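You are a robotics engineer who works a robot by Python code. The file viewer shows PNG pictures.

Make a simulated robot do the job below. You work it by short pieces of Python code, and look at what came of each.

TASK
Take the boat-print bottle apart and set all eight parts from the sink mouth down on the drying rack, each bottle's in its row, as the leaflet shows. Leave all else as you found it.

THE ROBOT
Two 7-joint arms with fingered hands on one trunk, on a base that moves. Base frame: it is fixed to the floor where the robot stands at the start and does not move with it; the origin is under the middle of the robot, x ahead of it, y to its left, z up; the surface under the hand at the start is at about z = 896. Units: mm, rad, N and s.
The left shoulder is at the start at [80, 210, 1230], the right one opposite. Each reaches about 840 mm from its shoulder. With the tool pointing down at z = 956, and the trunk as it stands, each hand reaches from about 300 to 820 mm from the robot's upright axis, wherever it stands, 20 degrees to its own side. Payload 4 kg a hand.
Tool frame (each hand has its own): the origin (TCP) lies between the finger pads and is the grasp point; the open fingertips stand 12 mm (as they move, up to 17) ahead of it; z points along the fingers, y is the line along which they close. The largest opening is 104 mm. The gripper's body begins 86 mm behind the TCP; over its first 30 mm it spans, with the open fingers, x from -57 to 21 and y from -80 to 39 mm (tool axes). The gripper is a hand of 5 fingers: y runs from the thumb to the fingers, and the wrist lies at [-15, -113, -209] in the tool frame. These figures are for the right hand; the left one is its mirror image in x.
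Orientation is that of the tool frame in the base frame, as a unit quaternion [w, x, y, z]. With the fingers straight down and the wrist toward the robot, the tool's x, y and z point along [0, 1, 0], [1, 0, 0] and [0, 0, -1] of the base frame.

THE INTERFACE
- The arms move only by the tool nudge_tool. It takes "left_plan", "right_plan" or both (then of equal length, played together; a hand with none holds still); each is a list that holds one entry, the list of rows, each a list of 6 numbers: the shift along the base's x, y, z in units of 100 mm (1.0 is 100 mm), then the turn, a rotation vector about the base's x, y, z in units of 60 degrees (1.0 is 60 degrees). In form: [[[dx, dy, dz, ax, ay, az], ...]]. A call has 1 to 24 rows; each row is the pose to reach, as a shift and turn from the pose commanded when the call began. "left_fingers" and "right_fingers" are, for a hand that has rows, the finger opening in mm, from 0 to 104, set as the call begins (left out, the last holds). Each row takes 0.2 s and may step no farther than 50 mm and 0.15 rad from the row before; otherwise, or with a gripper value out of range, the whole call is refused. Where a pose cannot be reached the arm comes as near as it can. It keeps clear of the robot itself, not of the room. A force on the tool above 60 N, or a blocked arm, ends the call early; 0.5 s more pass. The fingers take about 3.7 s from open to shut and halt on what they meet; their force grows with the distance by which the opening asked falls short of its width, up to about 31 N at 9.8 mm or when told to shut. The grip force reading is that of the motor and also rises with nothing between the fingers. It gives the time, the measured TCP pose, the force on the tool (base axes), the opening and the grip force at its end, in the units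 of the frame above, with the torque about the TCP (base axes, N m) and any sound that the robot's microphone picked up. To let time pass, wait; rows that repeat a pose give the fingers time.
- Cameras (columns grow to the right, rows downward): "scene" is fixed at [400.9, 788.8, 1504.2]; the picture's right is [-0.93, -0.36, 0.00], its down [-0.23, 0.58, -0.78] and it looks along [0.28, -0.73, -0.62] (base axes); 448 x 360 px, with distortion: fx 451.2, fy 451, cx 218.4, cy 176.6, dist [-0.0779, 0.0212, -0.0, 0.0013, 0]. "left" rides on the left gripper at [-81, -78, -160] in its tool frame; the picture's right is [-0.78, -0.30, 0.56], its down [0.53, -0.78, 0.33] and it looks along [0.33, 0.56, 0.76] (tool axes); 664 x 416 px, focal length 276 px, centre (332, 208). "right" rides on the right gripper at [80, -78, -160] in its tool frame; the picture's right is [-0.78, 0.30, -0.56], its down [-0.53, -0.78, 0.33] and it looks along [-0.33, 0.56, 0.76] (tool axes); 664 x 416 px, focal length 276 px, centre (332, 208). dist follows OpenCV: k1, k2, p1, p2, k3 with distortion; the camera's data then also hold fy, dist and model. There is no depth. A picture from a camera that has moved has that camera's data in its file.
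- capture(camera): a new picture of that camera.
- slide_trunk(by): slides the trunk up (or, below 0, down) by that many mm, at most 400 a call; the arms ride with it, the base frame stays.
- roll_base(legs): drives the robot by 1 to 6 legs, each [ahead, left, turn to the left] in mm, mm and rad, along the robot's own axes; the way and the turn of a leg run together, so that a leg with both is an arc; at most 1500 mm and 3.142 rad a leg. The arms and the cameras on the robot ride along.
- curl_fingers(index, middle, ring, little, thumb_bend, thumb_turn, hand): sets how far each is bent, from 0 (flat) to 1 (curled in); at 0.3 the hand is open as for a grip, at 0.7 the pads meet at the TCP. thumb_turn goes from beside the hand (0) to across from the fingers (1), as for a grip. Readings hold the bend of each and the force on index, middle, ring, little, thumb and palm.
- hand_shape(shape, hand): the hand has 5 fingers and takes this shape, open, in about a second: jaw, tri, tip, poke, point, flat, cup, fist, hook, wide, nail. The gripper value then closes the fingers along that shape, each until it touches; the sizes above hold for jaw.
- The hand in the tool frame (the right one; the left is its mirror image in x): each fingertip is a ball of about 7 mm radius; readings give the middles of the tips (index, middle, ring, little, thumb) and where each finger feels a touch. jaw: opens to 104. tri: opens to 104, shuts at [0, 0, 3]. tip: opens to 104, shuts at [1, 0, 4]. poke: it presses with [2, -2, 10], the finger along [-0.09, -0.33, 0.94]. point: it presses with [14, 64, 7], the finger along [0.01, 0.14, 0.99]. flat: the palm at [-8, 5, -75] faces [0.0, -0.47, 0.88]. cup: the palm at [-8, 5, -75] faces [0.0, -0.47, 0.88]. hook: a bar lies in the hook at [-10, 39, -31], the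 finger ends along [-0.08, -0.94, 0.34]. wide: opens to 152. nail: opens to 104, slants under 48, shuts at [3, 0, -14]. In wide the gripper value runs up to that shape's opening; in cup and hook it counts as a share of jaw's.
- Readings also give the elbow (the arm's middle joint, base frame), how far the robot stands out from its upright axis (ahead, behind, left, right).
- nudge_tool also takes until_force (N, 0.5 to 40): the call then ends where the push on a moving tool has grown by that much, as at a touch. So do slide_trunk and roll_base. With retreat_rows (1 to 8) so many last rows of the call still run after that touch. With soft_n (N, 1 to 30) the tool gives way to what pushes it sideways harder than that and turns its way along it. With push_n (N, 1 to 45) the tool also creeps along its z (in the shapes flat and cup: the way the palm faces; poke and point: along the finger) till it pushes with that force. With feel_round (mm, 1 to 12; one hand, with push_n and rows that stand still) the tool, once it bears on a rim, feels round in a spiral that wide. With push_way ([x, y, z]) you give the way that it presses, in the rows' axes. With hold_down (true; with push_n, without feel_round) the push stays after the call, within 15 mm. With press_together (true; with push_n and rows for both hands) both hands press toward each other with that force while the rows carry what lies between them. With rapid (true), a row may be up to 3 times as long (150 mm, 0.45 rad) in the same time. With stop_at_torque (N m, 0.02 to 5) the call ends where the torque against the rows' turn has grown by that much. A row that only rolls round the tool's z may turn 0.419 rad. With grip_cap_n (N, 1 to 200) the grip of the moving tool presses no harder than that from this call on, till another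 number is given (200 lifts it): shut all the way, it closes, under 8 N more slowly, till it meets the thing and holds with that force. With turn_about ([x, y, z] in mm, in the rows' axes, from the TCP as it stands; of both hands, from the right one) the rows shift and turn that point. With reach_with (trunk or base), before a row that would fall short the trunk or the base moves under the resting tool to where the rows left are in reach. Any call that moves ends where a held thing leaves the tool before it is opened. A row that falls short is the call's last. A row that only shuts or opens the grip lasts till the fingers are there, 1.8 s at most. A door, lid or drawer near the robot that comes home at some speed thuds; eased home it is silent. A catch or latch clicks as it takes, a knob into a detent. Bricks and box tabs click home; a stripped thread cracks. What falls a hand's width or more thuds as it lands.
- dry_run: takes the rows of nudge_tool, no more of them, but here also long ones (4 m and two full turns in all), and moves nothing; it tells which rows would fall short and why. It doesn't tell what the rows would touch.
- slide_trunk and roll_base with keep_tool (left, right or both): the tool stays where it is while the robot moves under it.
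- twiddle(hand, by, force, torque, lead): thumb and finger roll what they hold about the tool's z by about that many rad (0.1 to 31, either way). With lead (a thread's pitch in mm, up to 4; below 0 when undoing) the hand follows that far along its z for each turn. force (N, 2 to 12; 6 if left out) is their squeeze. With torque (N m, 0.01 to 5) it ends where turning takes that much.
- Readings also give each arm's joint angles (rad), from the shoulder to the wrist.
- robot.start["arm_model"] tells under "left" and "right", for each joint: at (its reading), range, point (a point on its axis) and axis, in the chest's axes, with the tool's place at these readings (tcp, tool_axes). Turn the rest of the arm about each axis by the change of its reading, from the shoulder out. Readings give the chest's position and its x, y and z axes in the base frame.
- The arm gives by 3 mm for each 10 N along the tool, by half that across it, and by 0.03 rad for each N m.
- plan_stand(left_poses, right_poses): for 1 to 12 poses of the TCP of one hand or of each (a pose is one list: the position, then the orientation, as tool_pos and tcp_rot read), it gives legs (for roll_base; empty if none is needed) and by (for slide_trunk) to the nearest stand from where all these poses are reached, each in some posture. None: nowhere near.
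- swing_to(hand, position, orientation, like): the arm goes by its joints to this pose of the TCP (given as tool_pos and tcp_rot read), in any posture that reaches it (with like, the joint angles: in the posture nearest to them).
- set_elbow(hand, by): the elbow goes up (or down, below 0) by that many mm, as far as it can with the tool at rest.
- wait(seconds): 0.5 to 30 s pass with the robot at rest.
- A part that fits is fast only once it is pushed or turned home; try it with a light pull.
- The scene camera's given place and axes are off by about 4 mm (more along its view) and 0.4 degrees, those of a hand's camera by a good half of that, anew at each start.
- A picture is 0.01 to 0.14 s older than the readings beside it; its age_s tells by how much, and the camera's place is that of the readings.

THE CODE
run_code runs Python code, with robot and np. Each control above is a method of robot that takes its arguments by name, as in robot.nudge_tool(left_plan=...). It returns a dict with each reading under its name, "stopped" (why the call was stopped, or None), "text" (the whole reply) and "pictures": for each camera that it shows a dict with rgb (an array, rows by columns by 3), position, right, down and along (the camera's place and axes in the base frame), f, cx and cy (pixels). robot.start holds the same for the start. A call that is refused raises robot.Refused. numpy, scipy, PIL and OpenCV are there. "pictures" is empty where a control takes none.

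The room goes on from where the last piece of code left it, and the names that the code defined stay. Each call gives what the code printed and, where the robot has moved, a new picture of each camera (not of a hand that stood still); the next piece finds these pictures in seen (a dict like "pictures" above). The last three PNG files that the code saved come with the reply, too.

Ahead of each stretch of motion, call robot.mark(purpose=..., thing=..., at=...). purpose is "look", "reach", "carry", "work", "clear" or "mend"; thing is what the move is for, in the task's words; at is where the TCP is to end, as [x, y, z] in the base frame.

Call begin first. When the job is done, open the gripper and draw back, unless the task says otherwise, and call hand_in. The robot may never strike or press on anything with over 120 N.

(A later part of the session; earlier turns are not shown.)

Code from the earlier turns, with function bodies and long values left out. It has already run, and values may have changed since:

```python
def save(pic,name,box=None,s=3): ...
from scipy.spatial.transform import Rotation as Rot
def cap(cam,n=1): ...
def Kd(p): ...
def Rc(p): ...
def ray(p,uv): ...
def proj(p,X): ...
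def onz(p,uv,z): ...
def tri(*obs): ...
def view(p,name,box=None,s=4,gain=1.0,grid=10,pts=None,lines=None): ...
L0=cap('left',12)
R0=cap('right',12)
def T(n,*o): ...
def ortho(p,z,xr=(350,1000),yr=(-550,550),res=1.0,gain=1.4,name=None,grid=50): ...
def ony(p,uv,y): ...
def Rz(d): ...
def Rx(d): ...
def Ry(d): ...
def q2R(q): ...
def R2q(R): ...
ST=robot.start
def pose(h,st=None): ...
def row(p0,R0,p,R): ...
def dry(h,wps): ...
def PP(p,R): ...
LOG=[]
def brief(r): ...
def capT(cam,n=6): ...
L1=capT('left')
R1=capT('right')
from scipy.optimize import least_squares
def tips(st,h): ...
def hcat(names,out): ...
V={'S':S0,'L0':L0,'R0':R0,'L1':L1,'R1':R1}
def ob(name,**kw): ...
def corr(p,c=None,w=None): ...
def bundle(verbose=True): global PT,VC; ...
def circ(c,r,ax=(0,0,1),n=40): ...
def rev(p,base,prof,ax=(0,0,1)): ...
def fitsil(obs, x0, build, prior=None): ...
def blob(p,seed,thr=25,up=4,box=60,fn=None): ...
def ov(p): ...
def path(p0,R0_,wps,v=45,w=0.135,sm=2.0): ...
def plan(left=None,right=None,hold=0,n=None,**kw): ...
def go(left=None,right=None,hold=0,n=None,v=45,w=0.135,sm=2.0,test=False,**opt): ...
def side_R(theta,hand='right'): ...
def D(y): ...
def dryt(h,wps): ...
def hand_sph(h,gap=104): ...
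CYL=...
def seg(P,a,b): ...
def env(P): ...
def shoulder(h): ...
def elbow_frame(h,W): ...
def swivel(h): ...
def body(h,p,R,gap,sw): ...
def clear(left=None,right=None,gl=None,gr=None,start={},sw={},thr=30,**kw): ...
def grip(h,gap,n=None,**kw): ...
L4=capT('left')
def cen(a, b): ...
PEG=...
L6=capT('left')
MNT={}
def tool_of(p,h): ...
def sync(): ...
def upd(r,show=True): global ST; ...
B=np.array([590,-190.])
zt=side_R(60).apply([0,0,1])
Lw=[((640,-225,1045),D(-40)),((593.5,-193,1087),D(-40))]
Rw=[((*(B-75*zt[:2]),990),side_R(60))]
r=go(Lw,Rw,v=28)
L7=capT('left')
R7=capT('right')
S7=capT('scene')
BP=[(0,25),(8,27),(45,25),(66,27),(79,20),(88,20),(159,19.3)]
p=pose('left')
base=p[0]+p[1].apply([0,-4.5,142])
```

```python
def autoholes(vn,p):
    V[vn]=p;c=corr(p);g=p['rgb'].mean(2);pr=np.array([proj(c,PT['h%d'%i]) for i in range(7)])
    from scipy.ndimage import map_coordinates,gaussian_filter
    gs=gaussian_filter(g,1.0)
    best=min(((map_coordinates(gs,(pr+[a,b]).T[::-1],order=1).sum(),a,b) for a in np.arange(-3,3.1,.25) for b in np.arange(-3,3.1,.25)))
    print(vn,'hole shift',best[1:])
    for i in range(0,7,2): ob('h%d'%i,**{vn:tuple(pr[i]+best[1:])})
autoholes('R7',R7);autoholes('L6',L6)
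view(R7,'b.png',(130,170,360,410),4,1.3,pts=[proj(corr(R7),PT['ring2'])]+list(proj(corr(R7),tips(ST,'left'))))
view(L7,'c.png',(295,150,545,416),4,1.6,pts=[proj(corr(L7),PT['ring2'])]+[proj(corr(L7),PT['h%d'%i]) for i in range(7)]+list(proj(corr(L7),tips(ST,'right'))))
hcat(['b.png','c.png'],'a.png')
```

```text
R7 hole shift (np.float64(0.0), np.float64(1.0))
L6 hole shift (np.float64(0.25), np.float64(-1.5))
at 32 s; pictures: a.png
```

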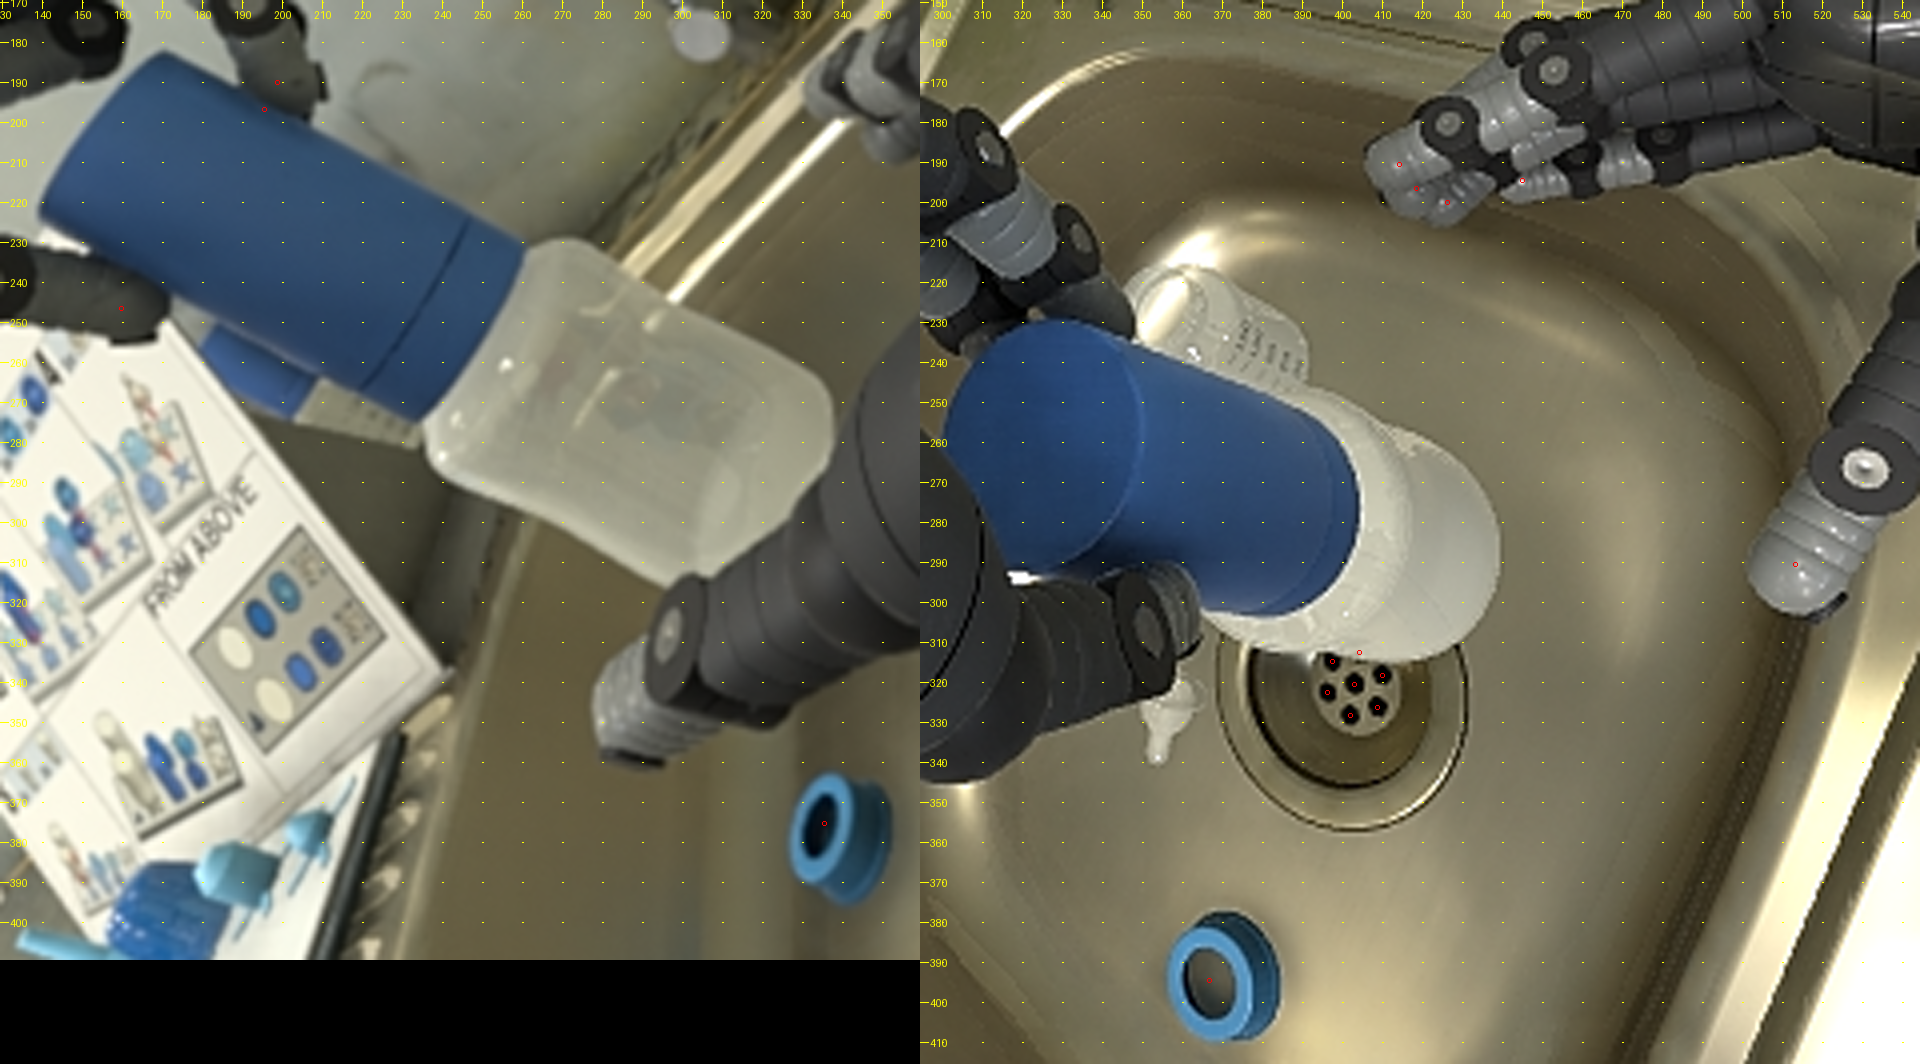

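```python
V['L7']=L7
ob('ring2',R7=(334.6,376.3),L7=(366.8,394.5));ob('h0',L7=(402.8,320.3));ob('h4',L7=(408.5,326));ob('h6',L7=(396,322.5))
import inspect
_src_w=[.7,.7,.7,.1,.1,.1]
bundle(False);print(PT['ring2'],PT['teattip'],PT['cAtop'])
r7,l7,s7=VC['R7'],VC['L7'],corr(S7)
ax_=lambda a,b:(np.tan(np.radians(a)),np.tan(np.radians(b)),1)
oc=[(r7,[(170,182.5),(139,222.5),(190,193.3),(220,209.5),(246,223.5),(260.5,232),(233.5,275),(219.5,267),(200,256.3),(180,245.3),(151,201)]),
    (l7,[(330,228.7),(315,233),(303,248),(360,238.7),(385,250),(399,261),(404.3,278),(399,294),(380,303.5)]),
    (s7,[(284,72),(285.3,58),(302.3,70),(302.7,60)])]
x,e=fitsil(oc,[588,-192,1025,0,0,19.8,80,19.3],lambda x:(x[:3],[(0,x[5]),(x[6],x[7])],ax_(x[3],x[4])));print(x,e);xc=x
ob_=[(r7,[(272,228.5),(330,262.5),(338,280),(238,289),(297,316)]),(l7,[(439.3,286),(434,267),(432,304),(415,314.5),(398,247),(385,312)]),(s7,[(278.3,102),(302,103),(290,108.8),(280,80),(304.2,81)])]
x,e=fitsil(ob_,[588,-192,948,27],lambda x:(x[:3],[(0,x[3]-3),(5,x[3]),(70,x[3])],ax_(xc[3],xc[4])));print(x,e);xb=x
view(r7,'a.png',(130,170,360,330),5,1.3,lines=rev(r7,xc[:3],[(0,xc[5]),(12,xc[5]),(xc[6],xc[7])],ax_(*xc[3:5]))+rev(r7,xb[:3],[(0,xb[3]-3),(5,xb[3]),(70,xb[3])],ax_(*xc[3:5])))
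```

```text
rms 0.5026070405204842 {'scene': array([ 1.81,  0.81,  2.08,  0.06, -0.14, -0.3 ]), 'left': array([ 0.1 ,  0.72,  4.07,  0.09, -0.18, -0.25]), 'right': array([ 1.22,  2.45,  0.04, -0.12, -0.11, -0.07])} base [0.94 0.34 0.08]
[656.7   6.9 761. ] [724.  -53.  746.7] [606.3 292.8 946.6]
[ 589.6 -192.  1021.7    1.4    0.5   21.    82.3   18.7] 0.8434810248746893
[ 587.3 -193.6  946.6   28.7] 0.9338463058002985
at 32 s; pictures: a.png
```

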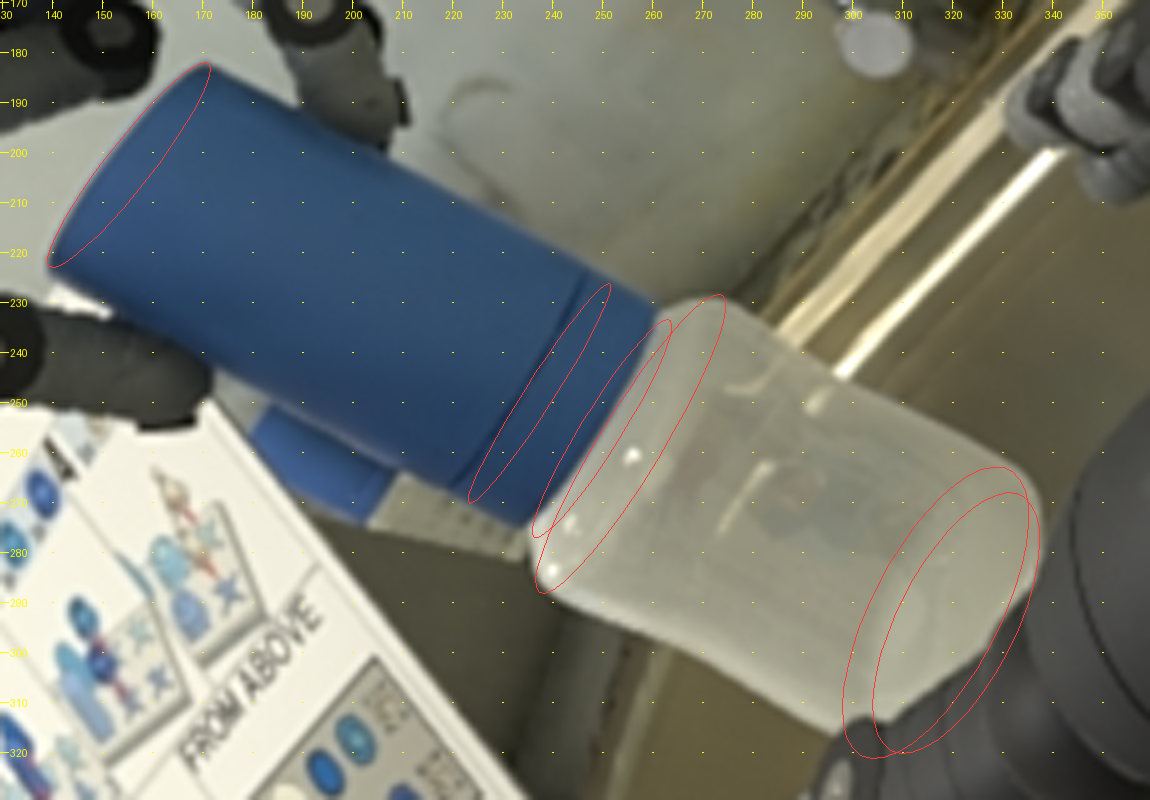

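```python
robot.mark(purpose='reach',thing='body of the boat-print bottle',at=[589.7,-194.5,990])
r=go(None,[((589.7,-194.5,990),side_R(60),16)],sm=2,right_fingers=80)
R8=capT('right',3);L8=capT('left',3)
r=grip('right',0,n=1,grip_cap_n=200);print(r['right_fingertips'])
```

```text
t 33.8 stopped: None
  L [592.1, -192.8, 1088.7] F [-0.3, 0.4, -0.6] T [-0.03, 0.01, -0.03] gap 29.8 grip 14.1 ff [7.3, 7.7, 0.0, 0.0, 14.8, 0.1] q [-0.449, 1.134, -0.394, 1.248, 0.33, -1.656, 0.192] elb [398.0, 72.4, 1087.3]
  R [590.1, -194.0, 990.7] F [0.7, 0.0, 0.2] T [0.03, 0.02, -0.01] gap 79.7 grip 0.1 ff [0.1, 0.0, 0.0, 0.0, 0.1, 0.1] q [0.344, -0.119, -0.01, 1.765, 1.487, -0.74, 0.11] elb [104.3, -222.8, 934.2]
  * left_touch [[-8.4, 16.4, 3.6], [7.7, 15.0, 4.5], None, None, [-0.7, -23.9, 3.3]]
  * right joints allow a turn about the tool's z of [2.793, -2.967]
  settled L [ 593.3 -192.1 1087.8] R [ 590.5 -195.1  992.1]
t 36.1 stopped: None
  L [592.3, -192.9, 1088.8] F [0.2, -1.2, -0.3] T [0.03, 0.04, 0.05] gap 30.4 grip 13.7 ff [7.6, 7.6, 0.1, 0.0, 14.0, 0.1] q [-0.449, 1.136, -0.393, 1.244, 0.33, -1.656, 0.192] elb [398.0, 72.4, 1087.3]
  R [589.9, -193.7, 990.9] F [-1.1, 0.6, 0.4] T [-0.11, -0.13, 0.01] gap 41.1 grip 31.1 ff [15.7, 8.3, 3.8, 2.8, 31.5, 0.0] q [0.344, -0.119, -0.01, 1.765, 1.491, -0.738, 0.103] elb [102.4, -220.5, 934.9]
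  * left_mean force [0.25, -0.05, -0.2]
  * left_touch [[-7.1, 16.9, 3.9], [7.4, 15.3, 3.8], None, None, [-0.6, -23.1, 3.2]]
  * right_mean force [-0.05, 0.26, 0.11]
  * right_touch [[5.7, 24.7, 2.8], [-10.9, 24.5, 3.3], [-28.6, 25.1, -0.9], [-42.0, 24.0, -10.9], [0.9, -31.3, -0.2]]
  * right joints allow a turn about the tool's z of [2.793, -2.967]
  settled L [ 594.2 -192.1 1086. ] R [ 590.3 -194.   991.5]
[[5.8, 29.0, 4.0], [-9.9, 29.2, 4.5], [-27.7, 30.0, 0.4], [-43.3, 27.3, -11.6], [0.3, -33.6, 3.4]]
at 36 s; pictures: scene, right
```

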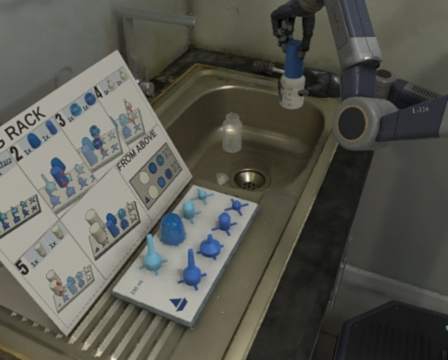

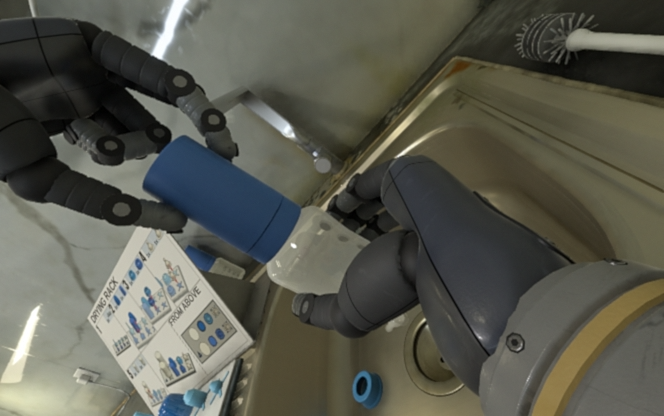

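```python
robot.mark(purpose='work',thing='cap of the boat-print bottle, pulled off',at=[594,-192,1160])
p=pose('left')[0]
r=upd(robot.nudge_tool(left_plan=[[[0]*6]*2+[[.0004*i,0,.02*i,0,0,0] for i in range(1,11)]],left_fingers=0,grip_cap_n=24,until_force=25))
print(r['left_fingertips'])
```

```text
t 39.0 stopped: None
  L [594.6, -193.4, 1107.1] F [0.1, -0.5, 0.1] T [-0.02, 0.02, 0.01] gap 29.0 grip 17.0 ff [8.7, 7.9, 0.1, 0.0, 17.1, 0.0] q [-0.456, 1.185, -0.382, 1.227, 0.339, -1.688, 0.188] elb [399.7, 68.6, 1099.0]
  R [590.4, -194.1, 990.8] F [0.1, -0.2, -0.4] T [-0.01, 0.02, 0.0] gap 40.2 grip 31.1 ff [16.6, 8.4, 5.0, 3.3, 32.9, 0.0] q [0.344, -0.117, -0.01, 1.763, 1.492, -0.738, 0.103] elb [106.6, -220.5, 936.2]
  * left_touch [[-8.9, 16.0, 4.3], [6.3, 15.1, 4.0], None, None, [-0.8, -24.4, 3.3]]
  * right_touch [[6.5, 25.5, 2.9], [-10.8, 23.7, 2.8], [-27.9, 24.7, -1.3], [-42.3, 22.0, -11.0], [-0.3, -31.0, 0.0]]
  * left joints allow a turn about the tool's z of [1.396, -1.745]
  * heard pop
  settled L [ 594.8 -191.8 1107.1] R [ 590.8 -194.4  991.4]
[[-9.0, 20.1, 3.9], [8.3, 19.1, 3.5], [24.9, -4.2, -65.4], [36.9, -5.4, -71.3], [-0.7, -29.3, 2.7]]
at 39 s; pictures: scene, left
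```

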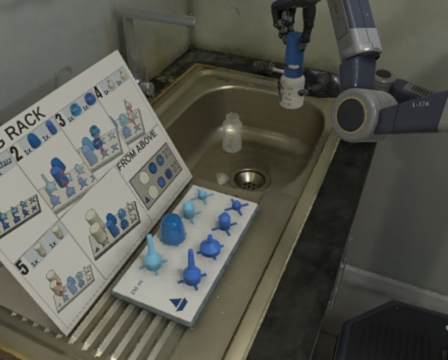

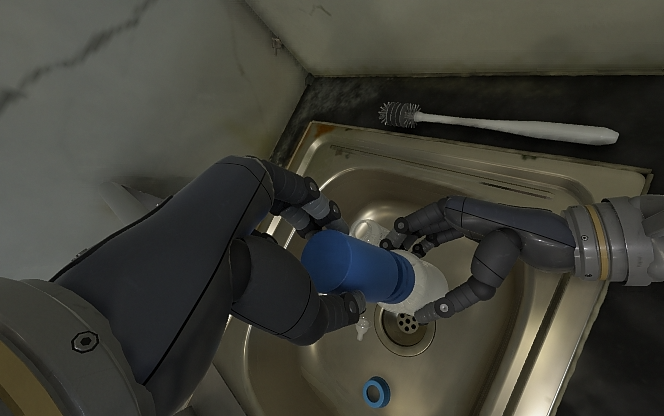

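```python
R9=capT('right',3)
p=pose('left')[0]
W_=[(p+[1,0,66],D(-40),22),((603,60,1140),D(-18)),((612,280,1060),D(0)),((612,294,1012),D(0),25)]
clear(W_)
robot.mark(purpose='carry',thing='boat bottle cap to its peg in the boat row',at=[612,294,964])
r=go(W_)
L10=capT('left');R10=capT('right');S10=capT('scene')
p=pose('left');base=p[0]+p[1].apply([0,-5,52]);print(base)
CP=[(0,20.3),(68,18.7)]
c=corr(L10);view(c,'b.png',(290,210,440,340),6,1.6,lines=rev(c,base,CP)+rev(c,[*PEG['cA'],918.7],[(0,18)]))
c=corr(S10);view(c,'c.png',(170,160,260,275),8,1.6,lines=rev(c,base,CP)+rev(c,[*PEG['cA'],918.7],[(0,18)]))
hcat(['b.png','c.png'],'a.png')
view(R10,'d.png',(160,130,400,340),5,1.5)
```

```text
clear: {('right', 'counter'): (25, 'wrist', 0.0)} swivel {'left': 20, 'right': -1}
t 43.7 stopped: None
  L [610.4, 292.3, 1012.5] F [0.3, -0.2, -0.1] T [0.0, -0.02, -0.01] gap 26.9 grip 23.8 ff [12.1, 12.3, 0.1, 0.1, 24.4, 0.0] q [0.831, 0.803, -0.649, 1.716, 0.56, -1.656, 0.077] elb [286.2, 339.8, 1007.9]
  R [590.4, -193.4, 990.9] F [0.7, 0.0, 0.0] T [0.01, 0.05, 0.0] gap 40.2 grip 30.6 ff [16.5, 8.4, 5.1, 3.3, 32.9, 0.1] q [0.344, -0.117, -0.01, 1.761, 1.492, -0.738, 0.101] elb [106.6, -220.5, 936.2]
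  * left_touch [[-9.2, 16.0, 3.4], [5.9, 14.9, 4.4], None, None, [-1.1, -23.5, 3.1]]
  * right_touch [[6.4, 24.2, 3.5], [-11.1, 23.9, 2.9], [-28.2, 24.9, -0.7], [-43.4, 23.1, -11.9], [-0.2, -31.6, 0.3]]
  * left joints allow a turn about the tool's z of [2.443, -3.316]
  settled L [ 610.8  293.1 1011.2] R [ 591.3 -193.   991.1]
[605.6 293.2 959.2]
at 44 s; pictures: scene, left, a.png, d.png
```

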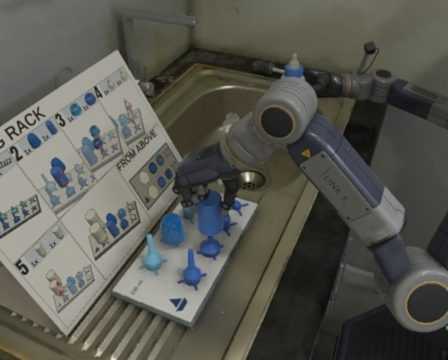

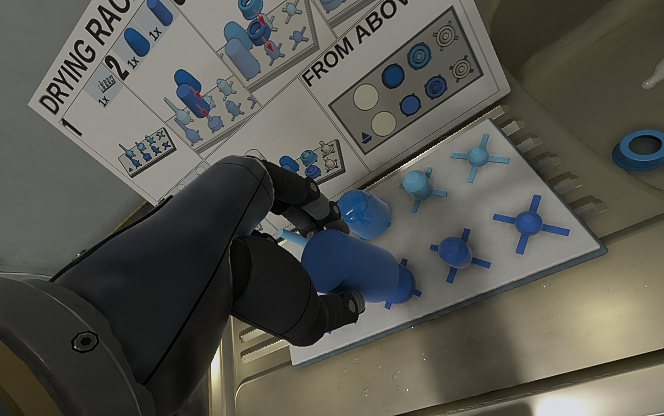

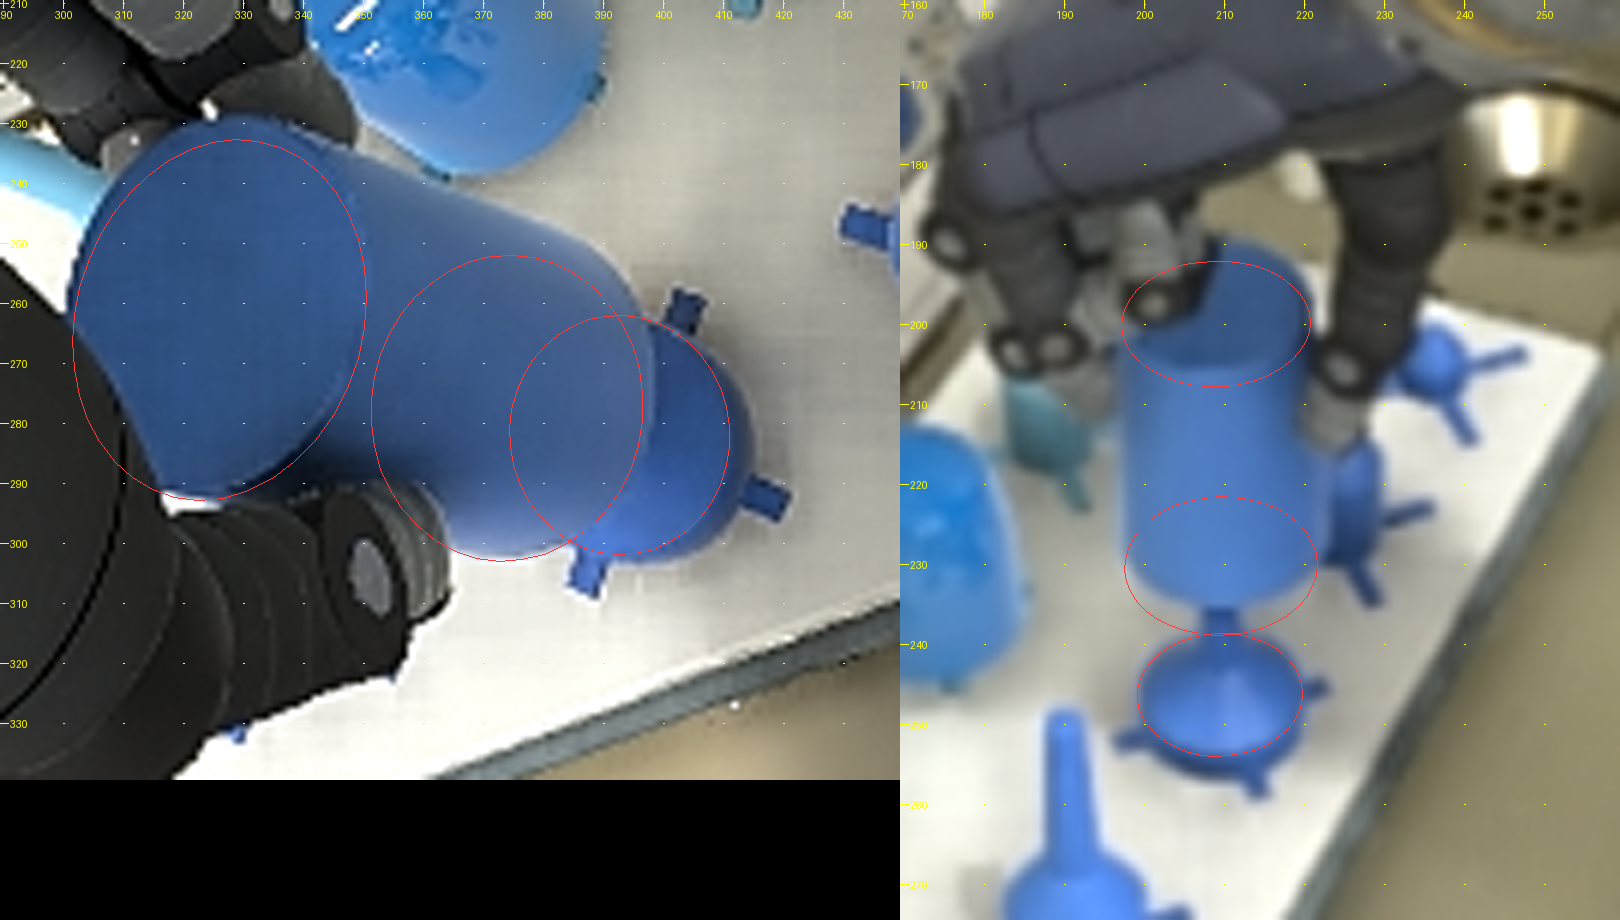

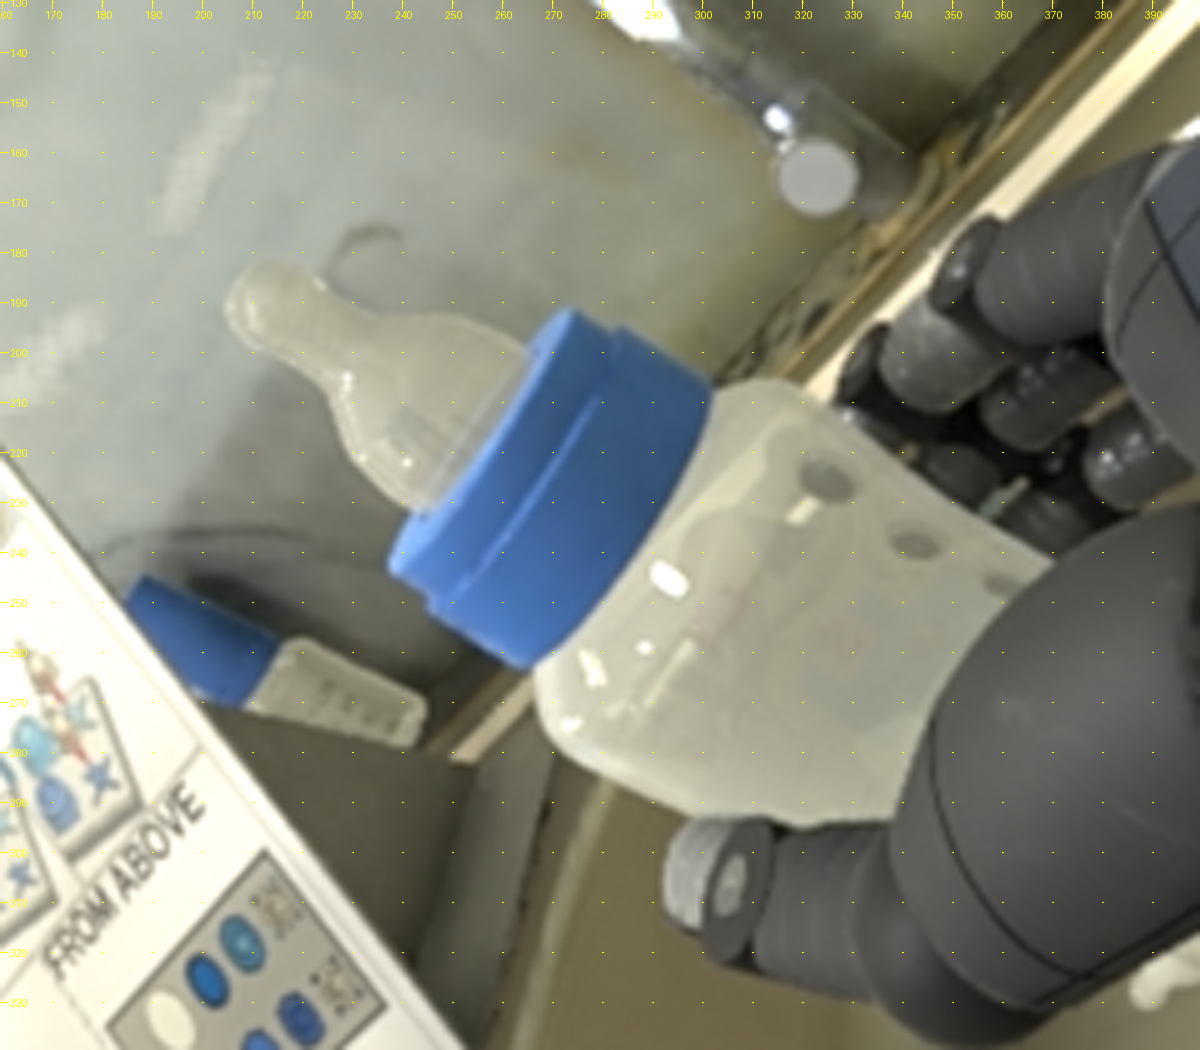

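```python
def reg(p,obs):
    def res(w):
        c=corr(p,None,w);return np.concatenate([w/[.8,.8,.8,.12,.12,.12]]+[(proj(c,PT[n] if isinstance(n,str) else n)-uv)/.4 for n,uv in obs])
    s=least_squares(res,np.zeros(6));print('reg',s.x.round(2).tolist());return corr(p,None,s.x)
l=reg(L10,[('cA1',(419.8,293.5)),('cA2',(386.3,307.8))]);s=corr(S10)
oc=[(l,[(330,228.3),(315,232.3),(302.3,250),(360,238.3),(385,248.8),(394,257),(398.3,272),(396.5,285),(373,301.8),(350,258),(343,280)]),
    (s,[(196.3,210),(196.7,225),(200,231.8),(209,235.3),(217,233.3),(222.7,226),(220.9,199),(211,189),(208,205.3)])]
x,e=fitsil(oc,[606,292,962,0,0,20.3,68,18.7],lambda x:(x[:3],[(0,x[5]),(x[6],x[7])],ax_(x[3],x[4])));print(x,e,pose('left')[0],ST['left_tcp_rot'])
```

```text
reg [0.1, 0.17, 0.17, 0.01, -0.0, -0.01]
[606.5 290.2 965.6   1.6  -1.9  21.7  70.9  14.4] 5.506648303448967 [ 610.8  293.1 1011.2] [-0.0011116253713960307, 0.706275189576089, 0.7079363599858199, -0.00048071646602404494]
at 44 s; pictures: none, as the robot has not moved
```

```python
oc=[(l,oc[0][1][:-2]),(s,oc[1][1][:-1])]
x,e=fitsil(oc,[606,292,962,0,0,20.3,68,18.7],lambda x:(x[:3],[(0,x[5]),(x[6],x[7])],ax_(x[3],x[4])));print(x,e)
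```

```text
[606.3 289.9 966.5   0.3   1.2  21.8  64.8  19. ] 0.252507723184513
at 44 s; pictures: none, as the robot has not moved
```

```python
def rel(h,*steps,**kw):
    p,R=pose(h);return go(**{h:[(p+np.array(d,float),R,v) for d,v in steps]},**kw)
r=rel('left',([.4,2.9,-18],18),([.4,2.9,-36],12),sm=1,grip_cap_n=12)
r=rel('left',([0,0,-21],3),sm=.5,until_force=3)
L11=capT('left');S11=capT('scene')
def chk(k,prof,Lp=None,Sp=None,name='a.png',lbox=(280,190,440,340)):
    Lp=Lp or capT('left');Sp=Sp or capT('scene');b=[*PEG[k],912.3]
    c=corr(Lp);view(c,'b.png',lbox,6,1.5,lines=rev(c,b,prof))
    c=corr(Sp);u,v=proj(c,b);view(c,'c.png',(u-50,v-75,u+50,v+35),8,1.5,lines=rev(c,b,prof));hcat(['b.png','c.png'],name)
chk('cA',[(0,21.6),(65,19)],L11,S11)
```

```text
t 45.0 stopped: None
  L [611.9, 294.1, 976.4] F [-0.3, -0.1, -1.0] T [-0.02, -0.02, -0.03] gap 30.3 grip 12.9 ff [6.7, 6.3, 0.0, 0.1, 13.1, 0.0] q [0.855, 0.71, -0.675, 1.7, 0.515, -1.571, 0.028] elb [266.1, 328.9, 992.4]
  R [590.4, -193.4, 990.9] F [0.7, -0.1, 0.0] T [0.0, 0.03, -0.01] gap 40.2 grip 31.6 ff [16.7, 8.4, 5.2, 3.3, 32.8, 0.0] q [0.344, -0.117, -0.01, 1.761, 1.492, -0.738, 0.101] elb [106.6, -220.5, 936.2]
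  * left_touch [[-8.0, 16.2, 4.0], [7.1, 13.5, 4.3], None, None, [-0.9, -24.2, 3.0]]
  * right_touch [[5.9, 25.5, 2.4], [-11.0, 23.9, 2.5], [-28.3, 25.1, -1.0], [-42.5, 23.1, -11.7], [-0.3, -30.7, 0.4]]
  * left joints allow a turn about the tool's z of [2.967, -1.222]
  settled L [611.7 295.4 977. ] R [ 591.4 -192.9  991.1]
t 47.2 stopped: stopped in row 8 (left hand): the force on the tool changed by as much as was asked; the commanded pose now lies on the row's line, as far along as the tool got
  L [612.1, 294.9, 959.4] F [-0.6, 0.3, 0.7] T [0.03, -0.01, -0.02] gap 30.6 grip 11.6 ff [5.7, 7.1, 0.0, 0.0, 12.5, 0.0] q [0.876, 0.675, -0.709, 1.689, 0.501, -1.522, 0.017] elb [259.3, 320.5, 989.0]
  R [590.5, -193.4, 990.9] F [-0.3, 0.2, 0.8] T [0.01, 0.0, -0.02] gap 40.3 grip 30.9 ff [16.4, 9.0, 4.7, 2.5, 31.9, 0.0] q [0.344, -0.117, -0.01, 1.761, 1.491, -0.738, 0.103] elb [103.6, -219.6, 934.1]
  * left_touch [[-7.8, 16.7, 4.1], [8.1, 14.7, 4.4], None, None, [-1.0, -24.1, 3.4]]
  * right_touch [[5.8, 24.0, 2.0], [-10.6, 24.6, 3.0], [-27.5, 25.4, -0.7], [-42.0, 24.8, -10.7], [-0.7, -30.9, -1.7]]
  * left joints allow a turn about the tool's z of [2.967, -3.316]
  * stopped in row 8 (left hand) the force on the tool changed by as much as was asked; the commanded pose now lies on the row's line, as far along as the tool got
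  settled L [613.  294.9 959.3] R [ 591.5 -193.   991.1]
at 47 s; pictures: scene, left, a.png
```

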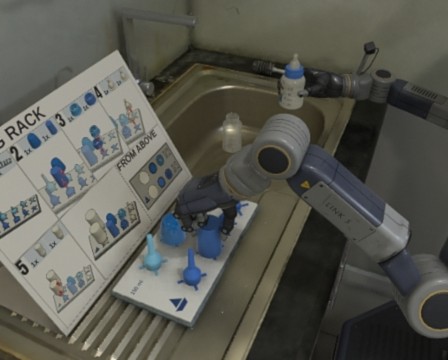

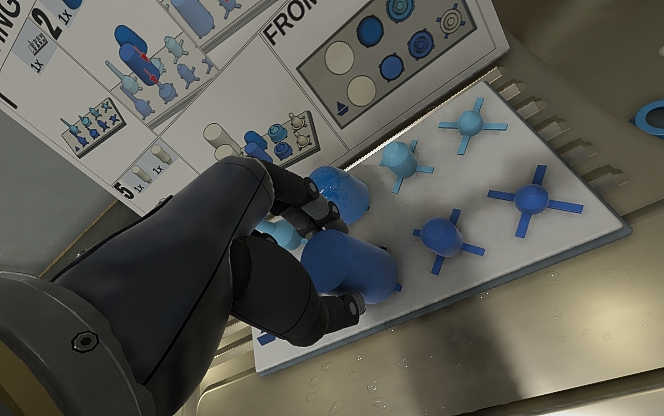

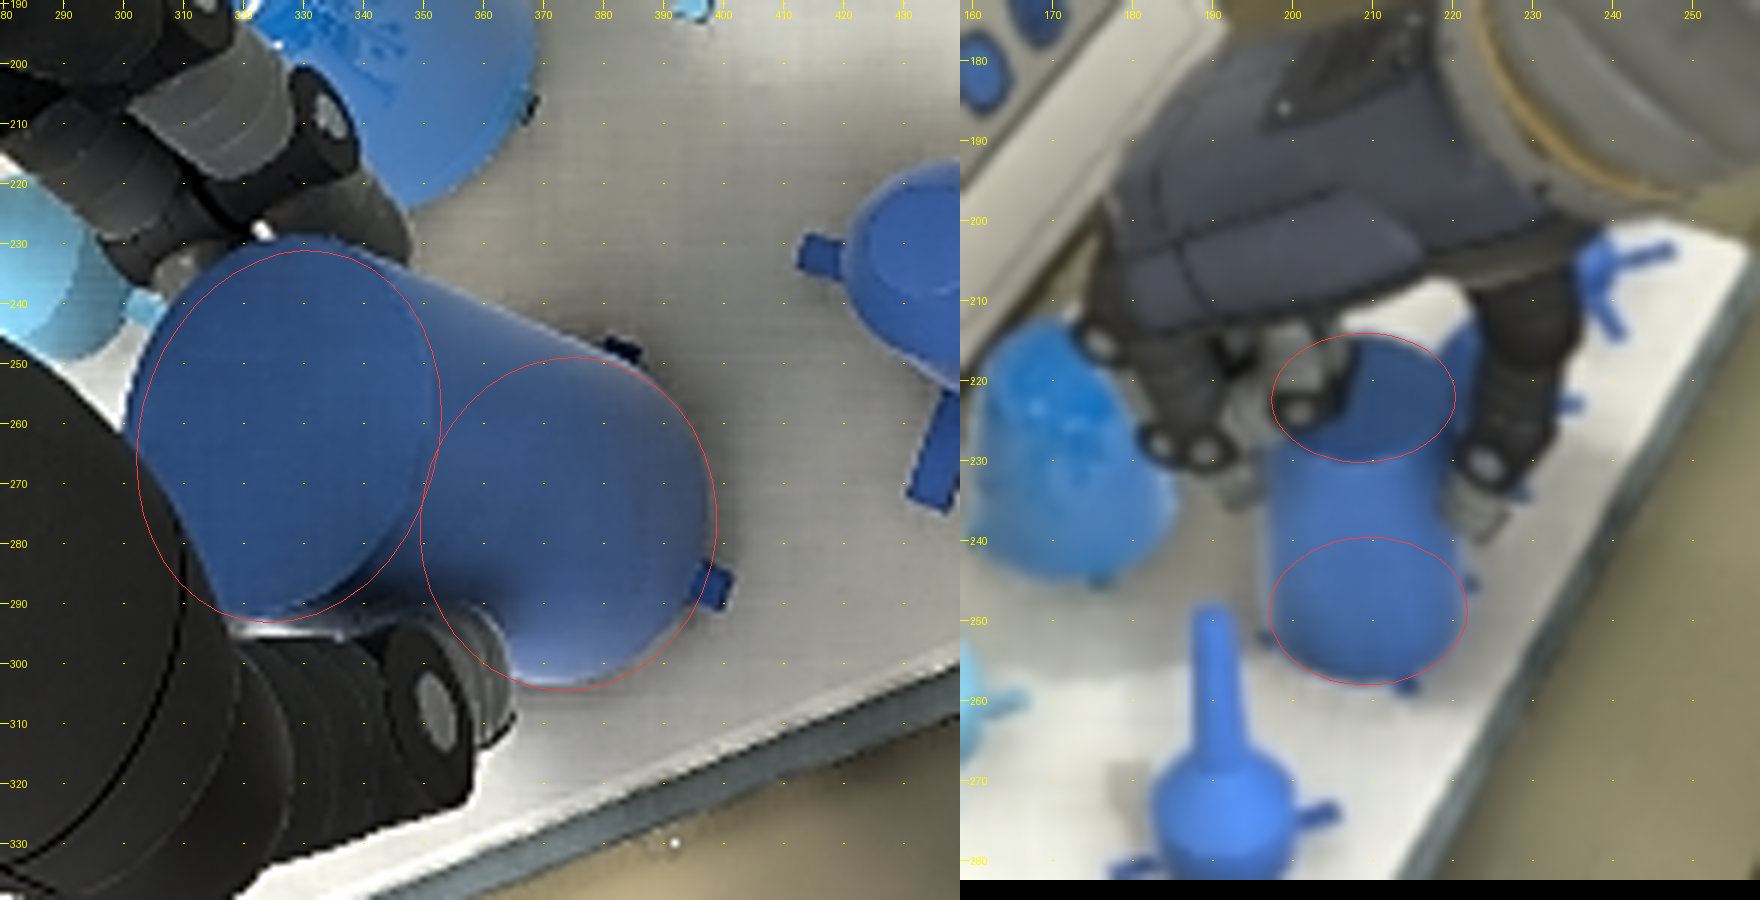

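```python
def hand_sph(h,gap=104):
    g=gap/2+7;shape=SHP.get(h) or ST[h+'_shape']
    S=[('wrist',[-15,-113,-209],48),('flange',[-15,-75,-159],38),('palm',[-15,-40,-120],33),('cam',[80,-78,-160],25),('cam2',[40,-78,-160],15),
       ('thumb0',[0,-40,-75],18),('thumb1',[0,-(g+40)/2-5,-35],12),('thumb',[0,-g,2],9)]
    for x in(8,-10,-27,-44):
        S+=[('back',[x,0,-95],15),('knuckle',[x,30,-68],14)]
        if (shape=='tri' and x<-20) or (shape in('tip','nail') and x<0): S+=[('pip',[x,24,-30 if x>-40 else -37],10),('dip',[x*.9,0,-38 if x>-40 else -44],9)]
        else: S+=[('mid',[x,(g+59)/2+1,-33],10),('tip',[x,g,3 if x>-40 else -15],8)]
    m=np.array([1 if h=='right' else -1,1,1]);return [s[0] for s in S],np.array([s[1] for s in S])*m,np.array([s[2] for s in S],float)
SHP={}
CYL['capA']=(*PEG['cA'],900,977,20);CYL['held']=(589,-193,945,1085,28);CYL.pop('pegcA');CYL.pop('pegcB')
robot.mark(purpose='clear',thing='boat bottle cap on its peg',at=[608,293,1015])
r=grip('left',54,n=1)
p=pose('left')[0]
W_=[(p+[-4,-1,12],D(0),15),(p+[-4,-1,58],D(0),30),((640,100,1000),D(0)),((658,8,900),D(-5)),((659,6.7,810),D(-5),35)]
clear(W_+[((659,6.7,755),D(-5))],gl=66)
robot.mark(purpose='reach',thing='loose ring in the sink',at=[659,6.7,755])
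r=go(W_,left_fingers=58)
L12=capT('left');c=corr(L12)
RP=[(0,22.4),(12,22.4),(20.5,20)]
view(c,'a.png',(280,190,440,340),6,1.7,lines=rev(c,[657,6.9,740.3],RP))
```

```text
t 48.7 stopped: None
  L [610.2, 296.5, 959.3] F [0.9, -0.4, -0.1] T [-0.01, -0.03, 0.0] gap 54.0 grip 0.2 ff [0.0, 0.1, 0.0, 0.1, 0.1, 0.0] q [0.878, 0.674, -0.707, 1.688, 0.501, -1.52, 0.014] elb [255.2, 324.0, 984.4]
  R [590.4, -193.4, 990.9] F [0.0, 0.2, -0.5] T [0.02, 0.01, -0.01] gap 40.4 grip 31.0 ff [17.1, 8.5, 4.0, 1.7, 30.8, 0.1] q [0.344, -0.117, -0.01, 1.763, 1.491, -0.738, 0.103] elb [103.6, -219.6, 934.1]
  * left_mean force [-0.07, 0.0, 0.47]
  * right_mean force [-0.18, -0.1, -0.01]
  * right_touch [[6.7, 24.0, 2.7], [-10.5, 23.7, 4.2], [-26.7, 24.1, -0.9], [-41.6, 23.2, -10.5], [0.3, -31.0, -0.9]]
  * left joints allow a turn about the tool's z of [2.967, -3.316]
  settled L [612.1 296.4 958.5] R [ 591.4 -193.   991.1]
clear: {('left', 'counter'): (18, 'fore', 1.0), ('left', 'floor'): (4, 'thumb', 1.0), ('left', 'pegbA'): (16, 'dip', 0.0), ('left', 'capB'): (-1, 'tip', 0.0), ('left', 'capA'): (6, 'thumb', 0.0), ('right', 'counter'): (26, 'wrist', 0.0), ('right', 'held'): (-12, 'thumb', 0.0)} swivel {'left': 24, 'right': 0}
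t 52.8 stopped: None
  L [658.4, 6.4, 811.1] F [-0.5, -1.2, 0.2] T [-0.01, 0.0, 0.02] gap 57.5 grip 0.1 ff [0.1, 0.0, 0.1, 0.0, 0.0, 0.1] q [0.188, 0.632, -0.935, 1.239, 0.113, -1.101, 0.67] elb [316.4, 227.2, 981.9]
  R [589.8, -194.9, 991.2] F [-0.2, -1.0, -0.3] T [0.01, 0.03, 0.0] gap 40.7 grip 31.2 ff [16.9, 8.3, 3.9, 2.2, 30.9, 0.0] q [0.344, -0.119, -0.01, 1.759, 1.496, -0.738, 0.098] elb [107.5, -221.3, 936.2]
  * right_touch [[6.9, 23.7, 2.1], [-10.3, 22.7, 2.7], [-26.5, 24.9, -1.9], [-42.0, 21.7, -11.0], [1.1, -30.9, -0.8]]
  * left joints allow a turn about the tool's z of [1.745, -1.571]
  settled L [657.4   6.7 809.6] R [ 590.8 -194.1  991.2]
at 53 s; pictures: scene, left, a.png
```

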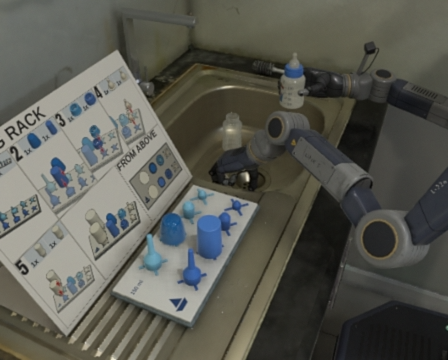

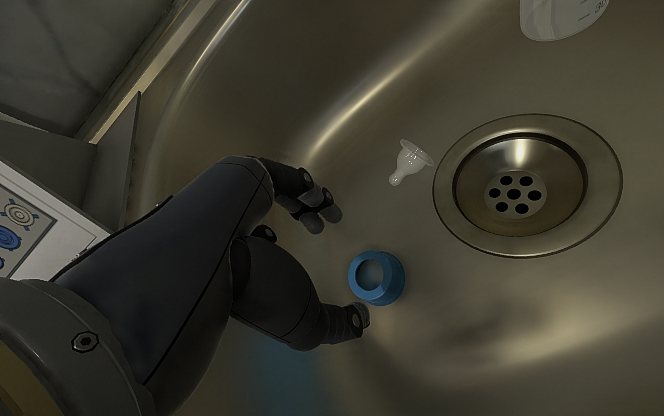

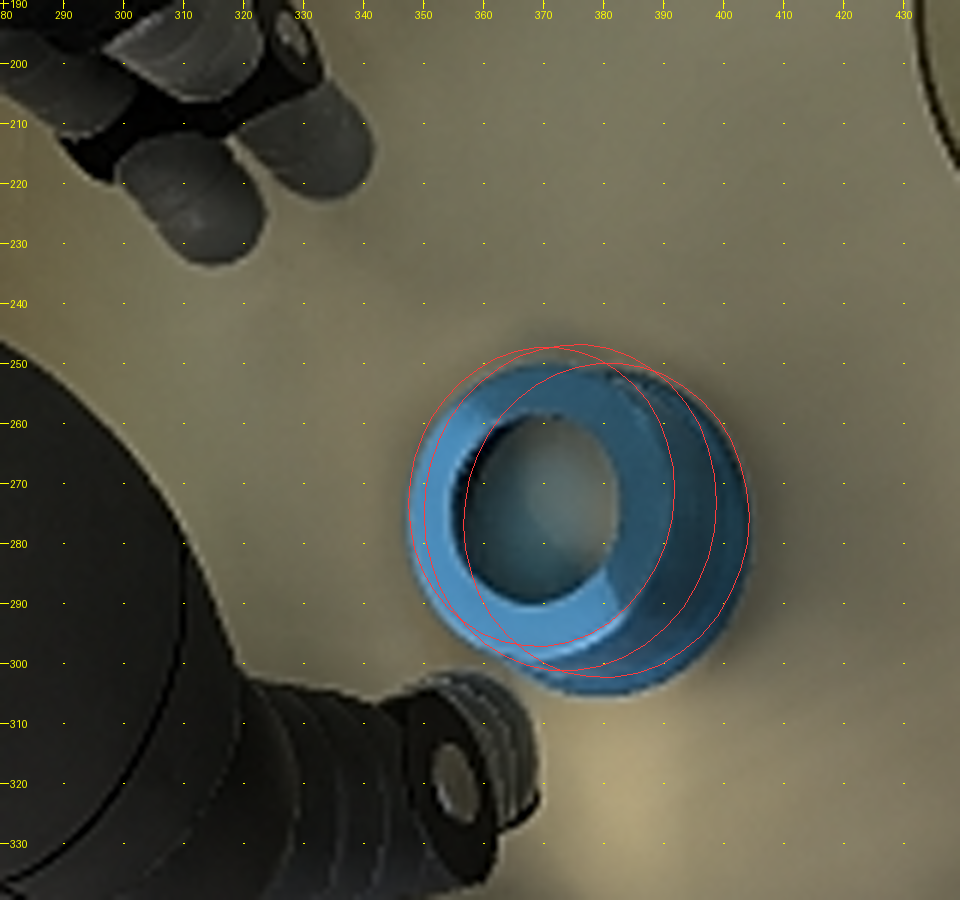

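```python
autoholes('L12',L12);ob('ring2',L12=(368.5,274.4))
bundle(False);print(PT['ring2'],PT['teattip'],PT['cAtop'],onz(corr(L12),(368.5,274.4),PT['ring2'][2]))
view(VC['L12'],'a.png',(375,125,555,235),8,1.7,pts=[proj(VC['L12'],PT[n]) for n in ['teattip']+['h%d'%i for i in range(7)]])
```

```text
L12 hole shift (np.float64(-2.25), np.float64(3.0))
rms 0.5649786948310086 {'scene': array([ 1.82, -0.21,  0.72,  0.14, -0.14, -0.27]), 'left': array([ 0.3 ,  0.03,  3.56,  0.17, -0.17, -0.28]), 'right': array([ 1.57,  2.59, -0.17, -0.1 , -0.07, -0.05])} base [0.79 0.4  0.1 ]
[656.3   7.2 760.5] [723.8 -52.7 746.1] [606.2 293.  946.5] [655.4   8.  760.5]
at 53 s; pictures: a.png
```

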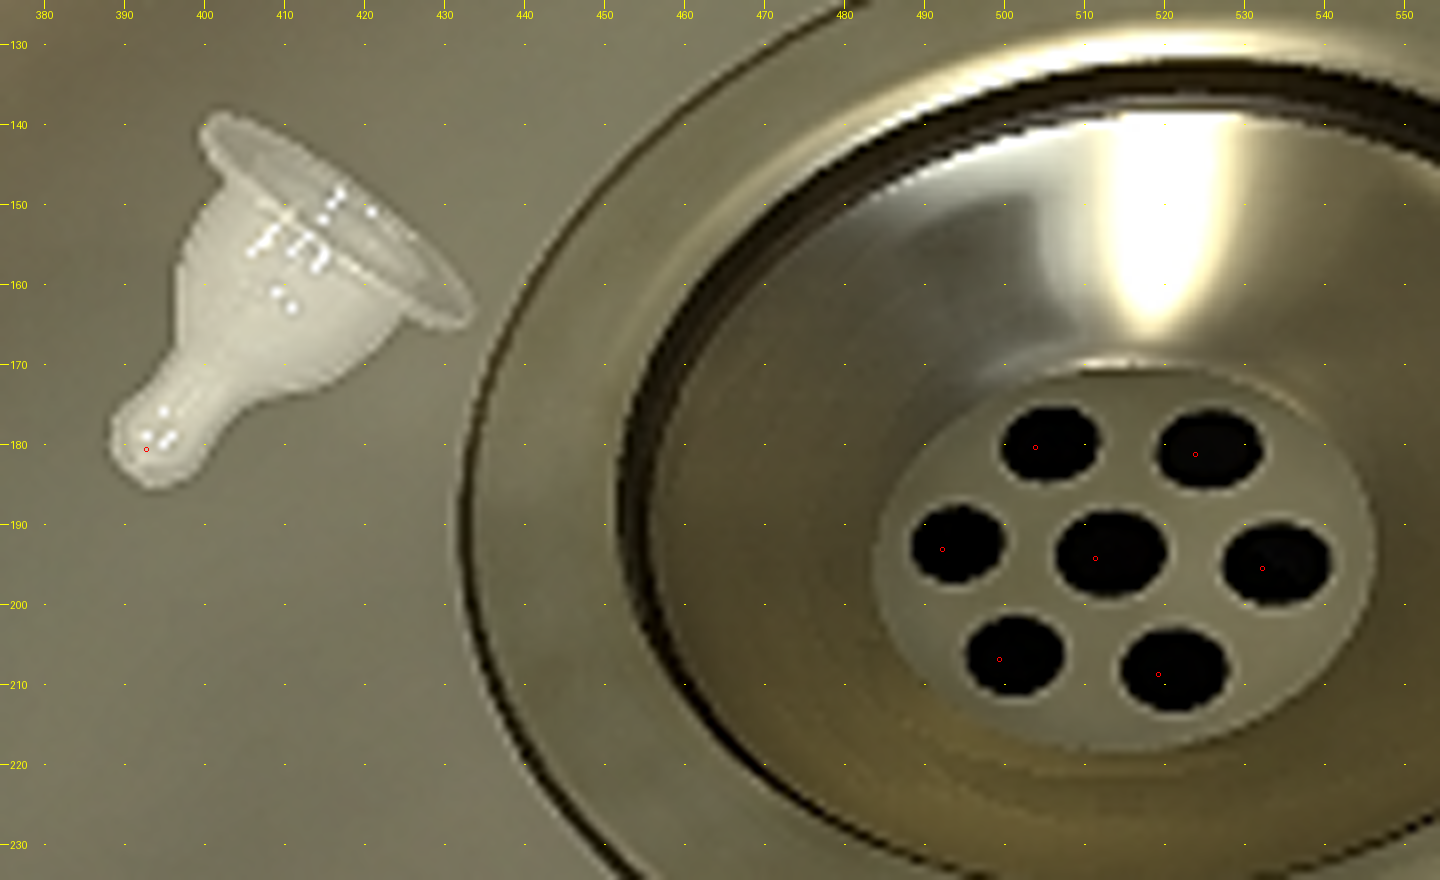

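```python
for i,uv in enumerate([(513.3,193.6),(505.7,179.9),(525.7,180.6),(534,194.8),(521.2,208.1),(501.3,206.3),(494.2,192.4)]): ob('h%d'%i,L12=uv)
ob('teattip',L12=(394,179.8))
bundle(False);print(PT['ring2'],PT['teattip'])
r=go([((658.5,7,753.5),D(-5),20)],sm=2,left_fingers=64)
r=grip('left',0,n=1,grip_cap_n=10);print(r['left_fingertips'])
```

```text
rms 0.5162350567246993 {'scene': array([ 1.48,  0.05,  1.26,  0.13, -0.17, -0.24]), 'left': array([ 0.31,  0.08,  3.94,  0.2 , -0.18, -0.26]), 'right': array([ 1.47,  2.4 , -0.51, -0.07, -0.07, -0.05])} base [0.81 0.49 0.08]
[656.    7.3 760.9] [723.6 -52.8 746.1]
t 54.2 stopped: None
  L [659.0, 6.3, 754.8] F [0.4, -0.7, -0.5] T [0.02, 0.01, 0.0] gap 63.8 grip 0.1 ff [0.0, 0.0, 0.0, 0.1, 0.0, 0.1] q [0.162, 0.607, -0.969, 1.08, 0.075, -0.942, 0.731] elb [310.4, 223.5, 978.1]
  R [589.7, -194.9, 991.2] F [0.0, 0.0, 0.0] T [-0.01, -0.02, 0.0] gap 40.7 grip 30.7 ff [16.9, 8.3, 4.0, 2.4, 31.1, 0.1] q [0.344, -0.117, -0.01, 1.761, 1.494, -0.738, 0.099] elb [103.8, -222.3, 937.2]
  * right_touch [[7.2, 24.1, 2.1], [-10.5, 23.8, 2.7], [-26.4, 25.4, -1.4], [-41.8, 21.8, -11.1], [1.3, -30.4, -0.5]]
  * left joints allow a turn about the tool's z of [1.571, -1.396]
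  settled L [660.    7.2 754.6] R [ 590.8 -194.1  991.3]
t 56.1 stopped: None
  L [659.0, 6.2, 755.1] F [-0.3, -0.5, -0.3] T [0.0, 0.0, 0.01] gap 36.0 grip 7.4 ff [3.4, 4.1, 0.0, 0.0, 6.6, 0.0] q [0.162, 0.606, -0.969, 1.082, 0.075, -0.942, 0.731] elb [310.4, 223.5, 978.1]
  R [589.7, -194.9, 991.2] F [-0.2, -0.7, 0.1] T [-0.04, 0.0, 0.0] gap 40.7 grip 31.2 ff [16.8, 8.3, 4.0, 2.4, 31.0, 0.1] q [0.344, -0.117, -0.01, 1.761, 1.494, -0.738, 0.099] elb [103.8, -222.3, 937.2]
  * left_mean force [0.22, -0.06, 0.15]
  * left_touch [[-7.6, 19.1, 4.9], [6.8, 18.7, 4.8], None, None, [1.2, -22.1, 3.4]]
  * right_mean force [0.4, -0.1, 0.05]
  * right_touch [[6.9, 24.3, 1.5], [-9.5, 24.0, 2.3], [-27.1, 24.8, -1.8], [-41.5, 21.1, -11.0], [0.4, -30.5, -0.9]]
  * left joints allow a turn about the tool's z of [1.571, -1.396]
  settled L [660.1   7.  754.9] R [ 590.8 -194.1  991.2]
[[-9.3, 24.7, 3.7], [8.7, 23.2, 4.0], [24.9, -6.5, -60.0], [36.8, -8.1, -66.6], [-0.1, -28.1, 3.0]]
at 56 s; pictures: scene, left
```

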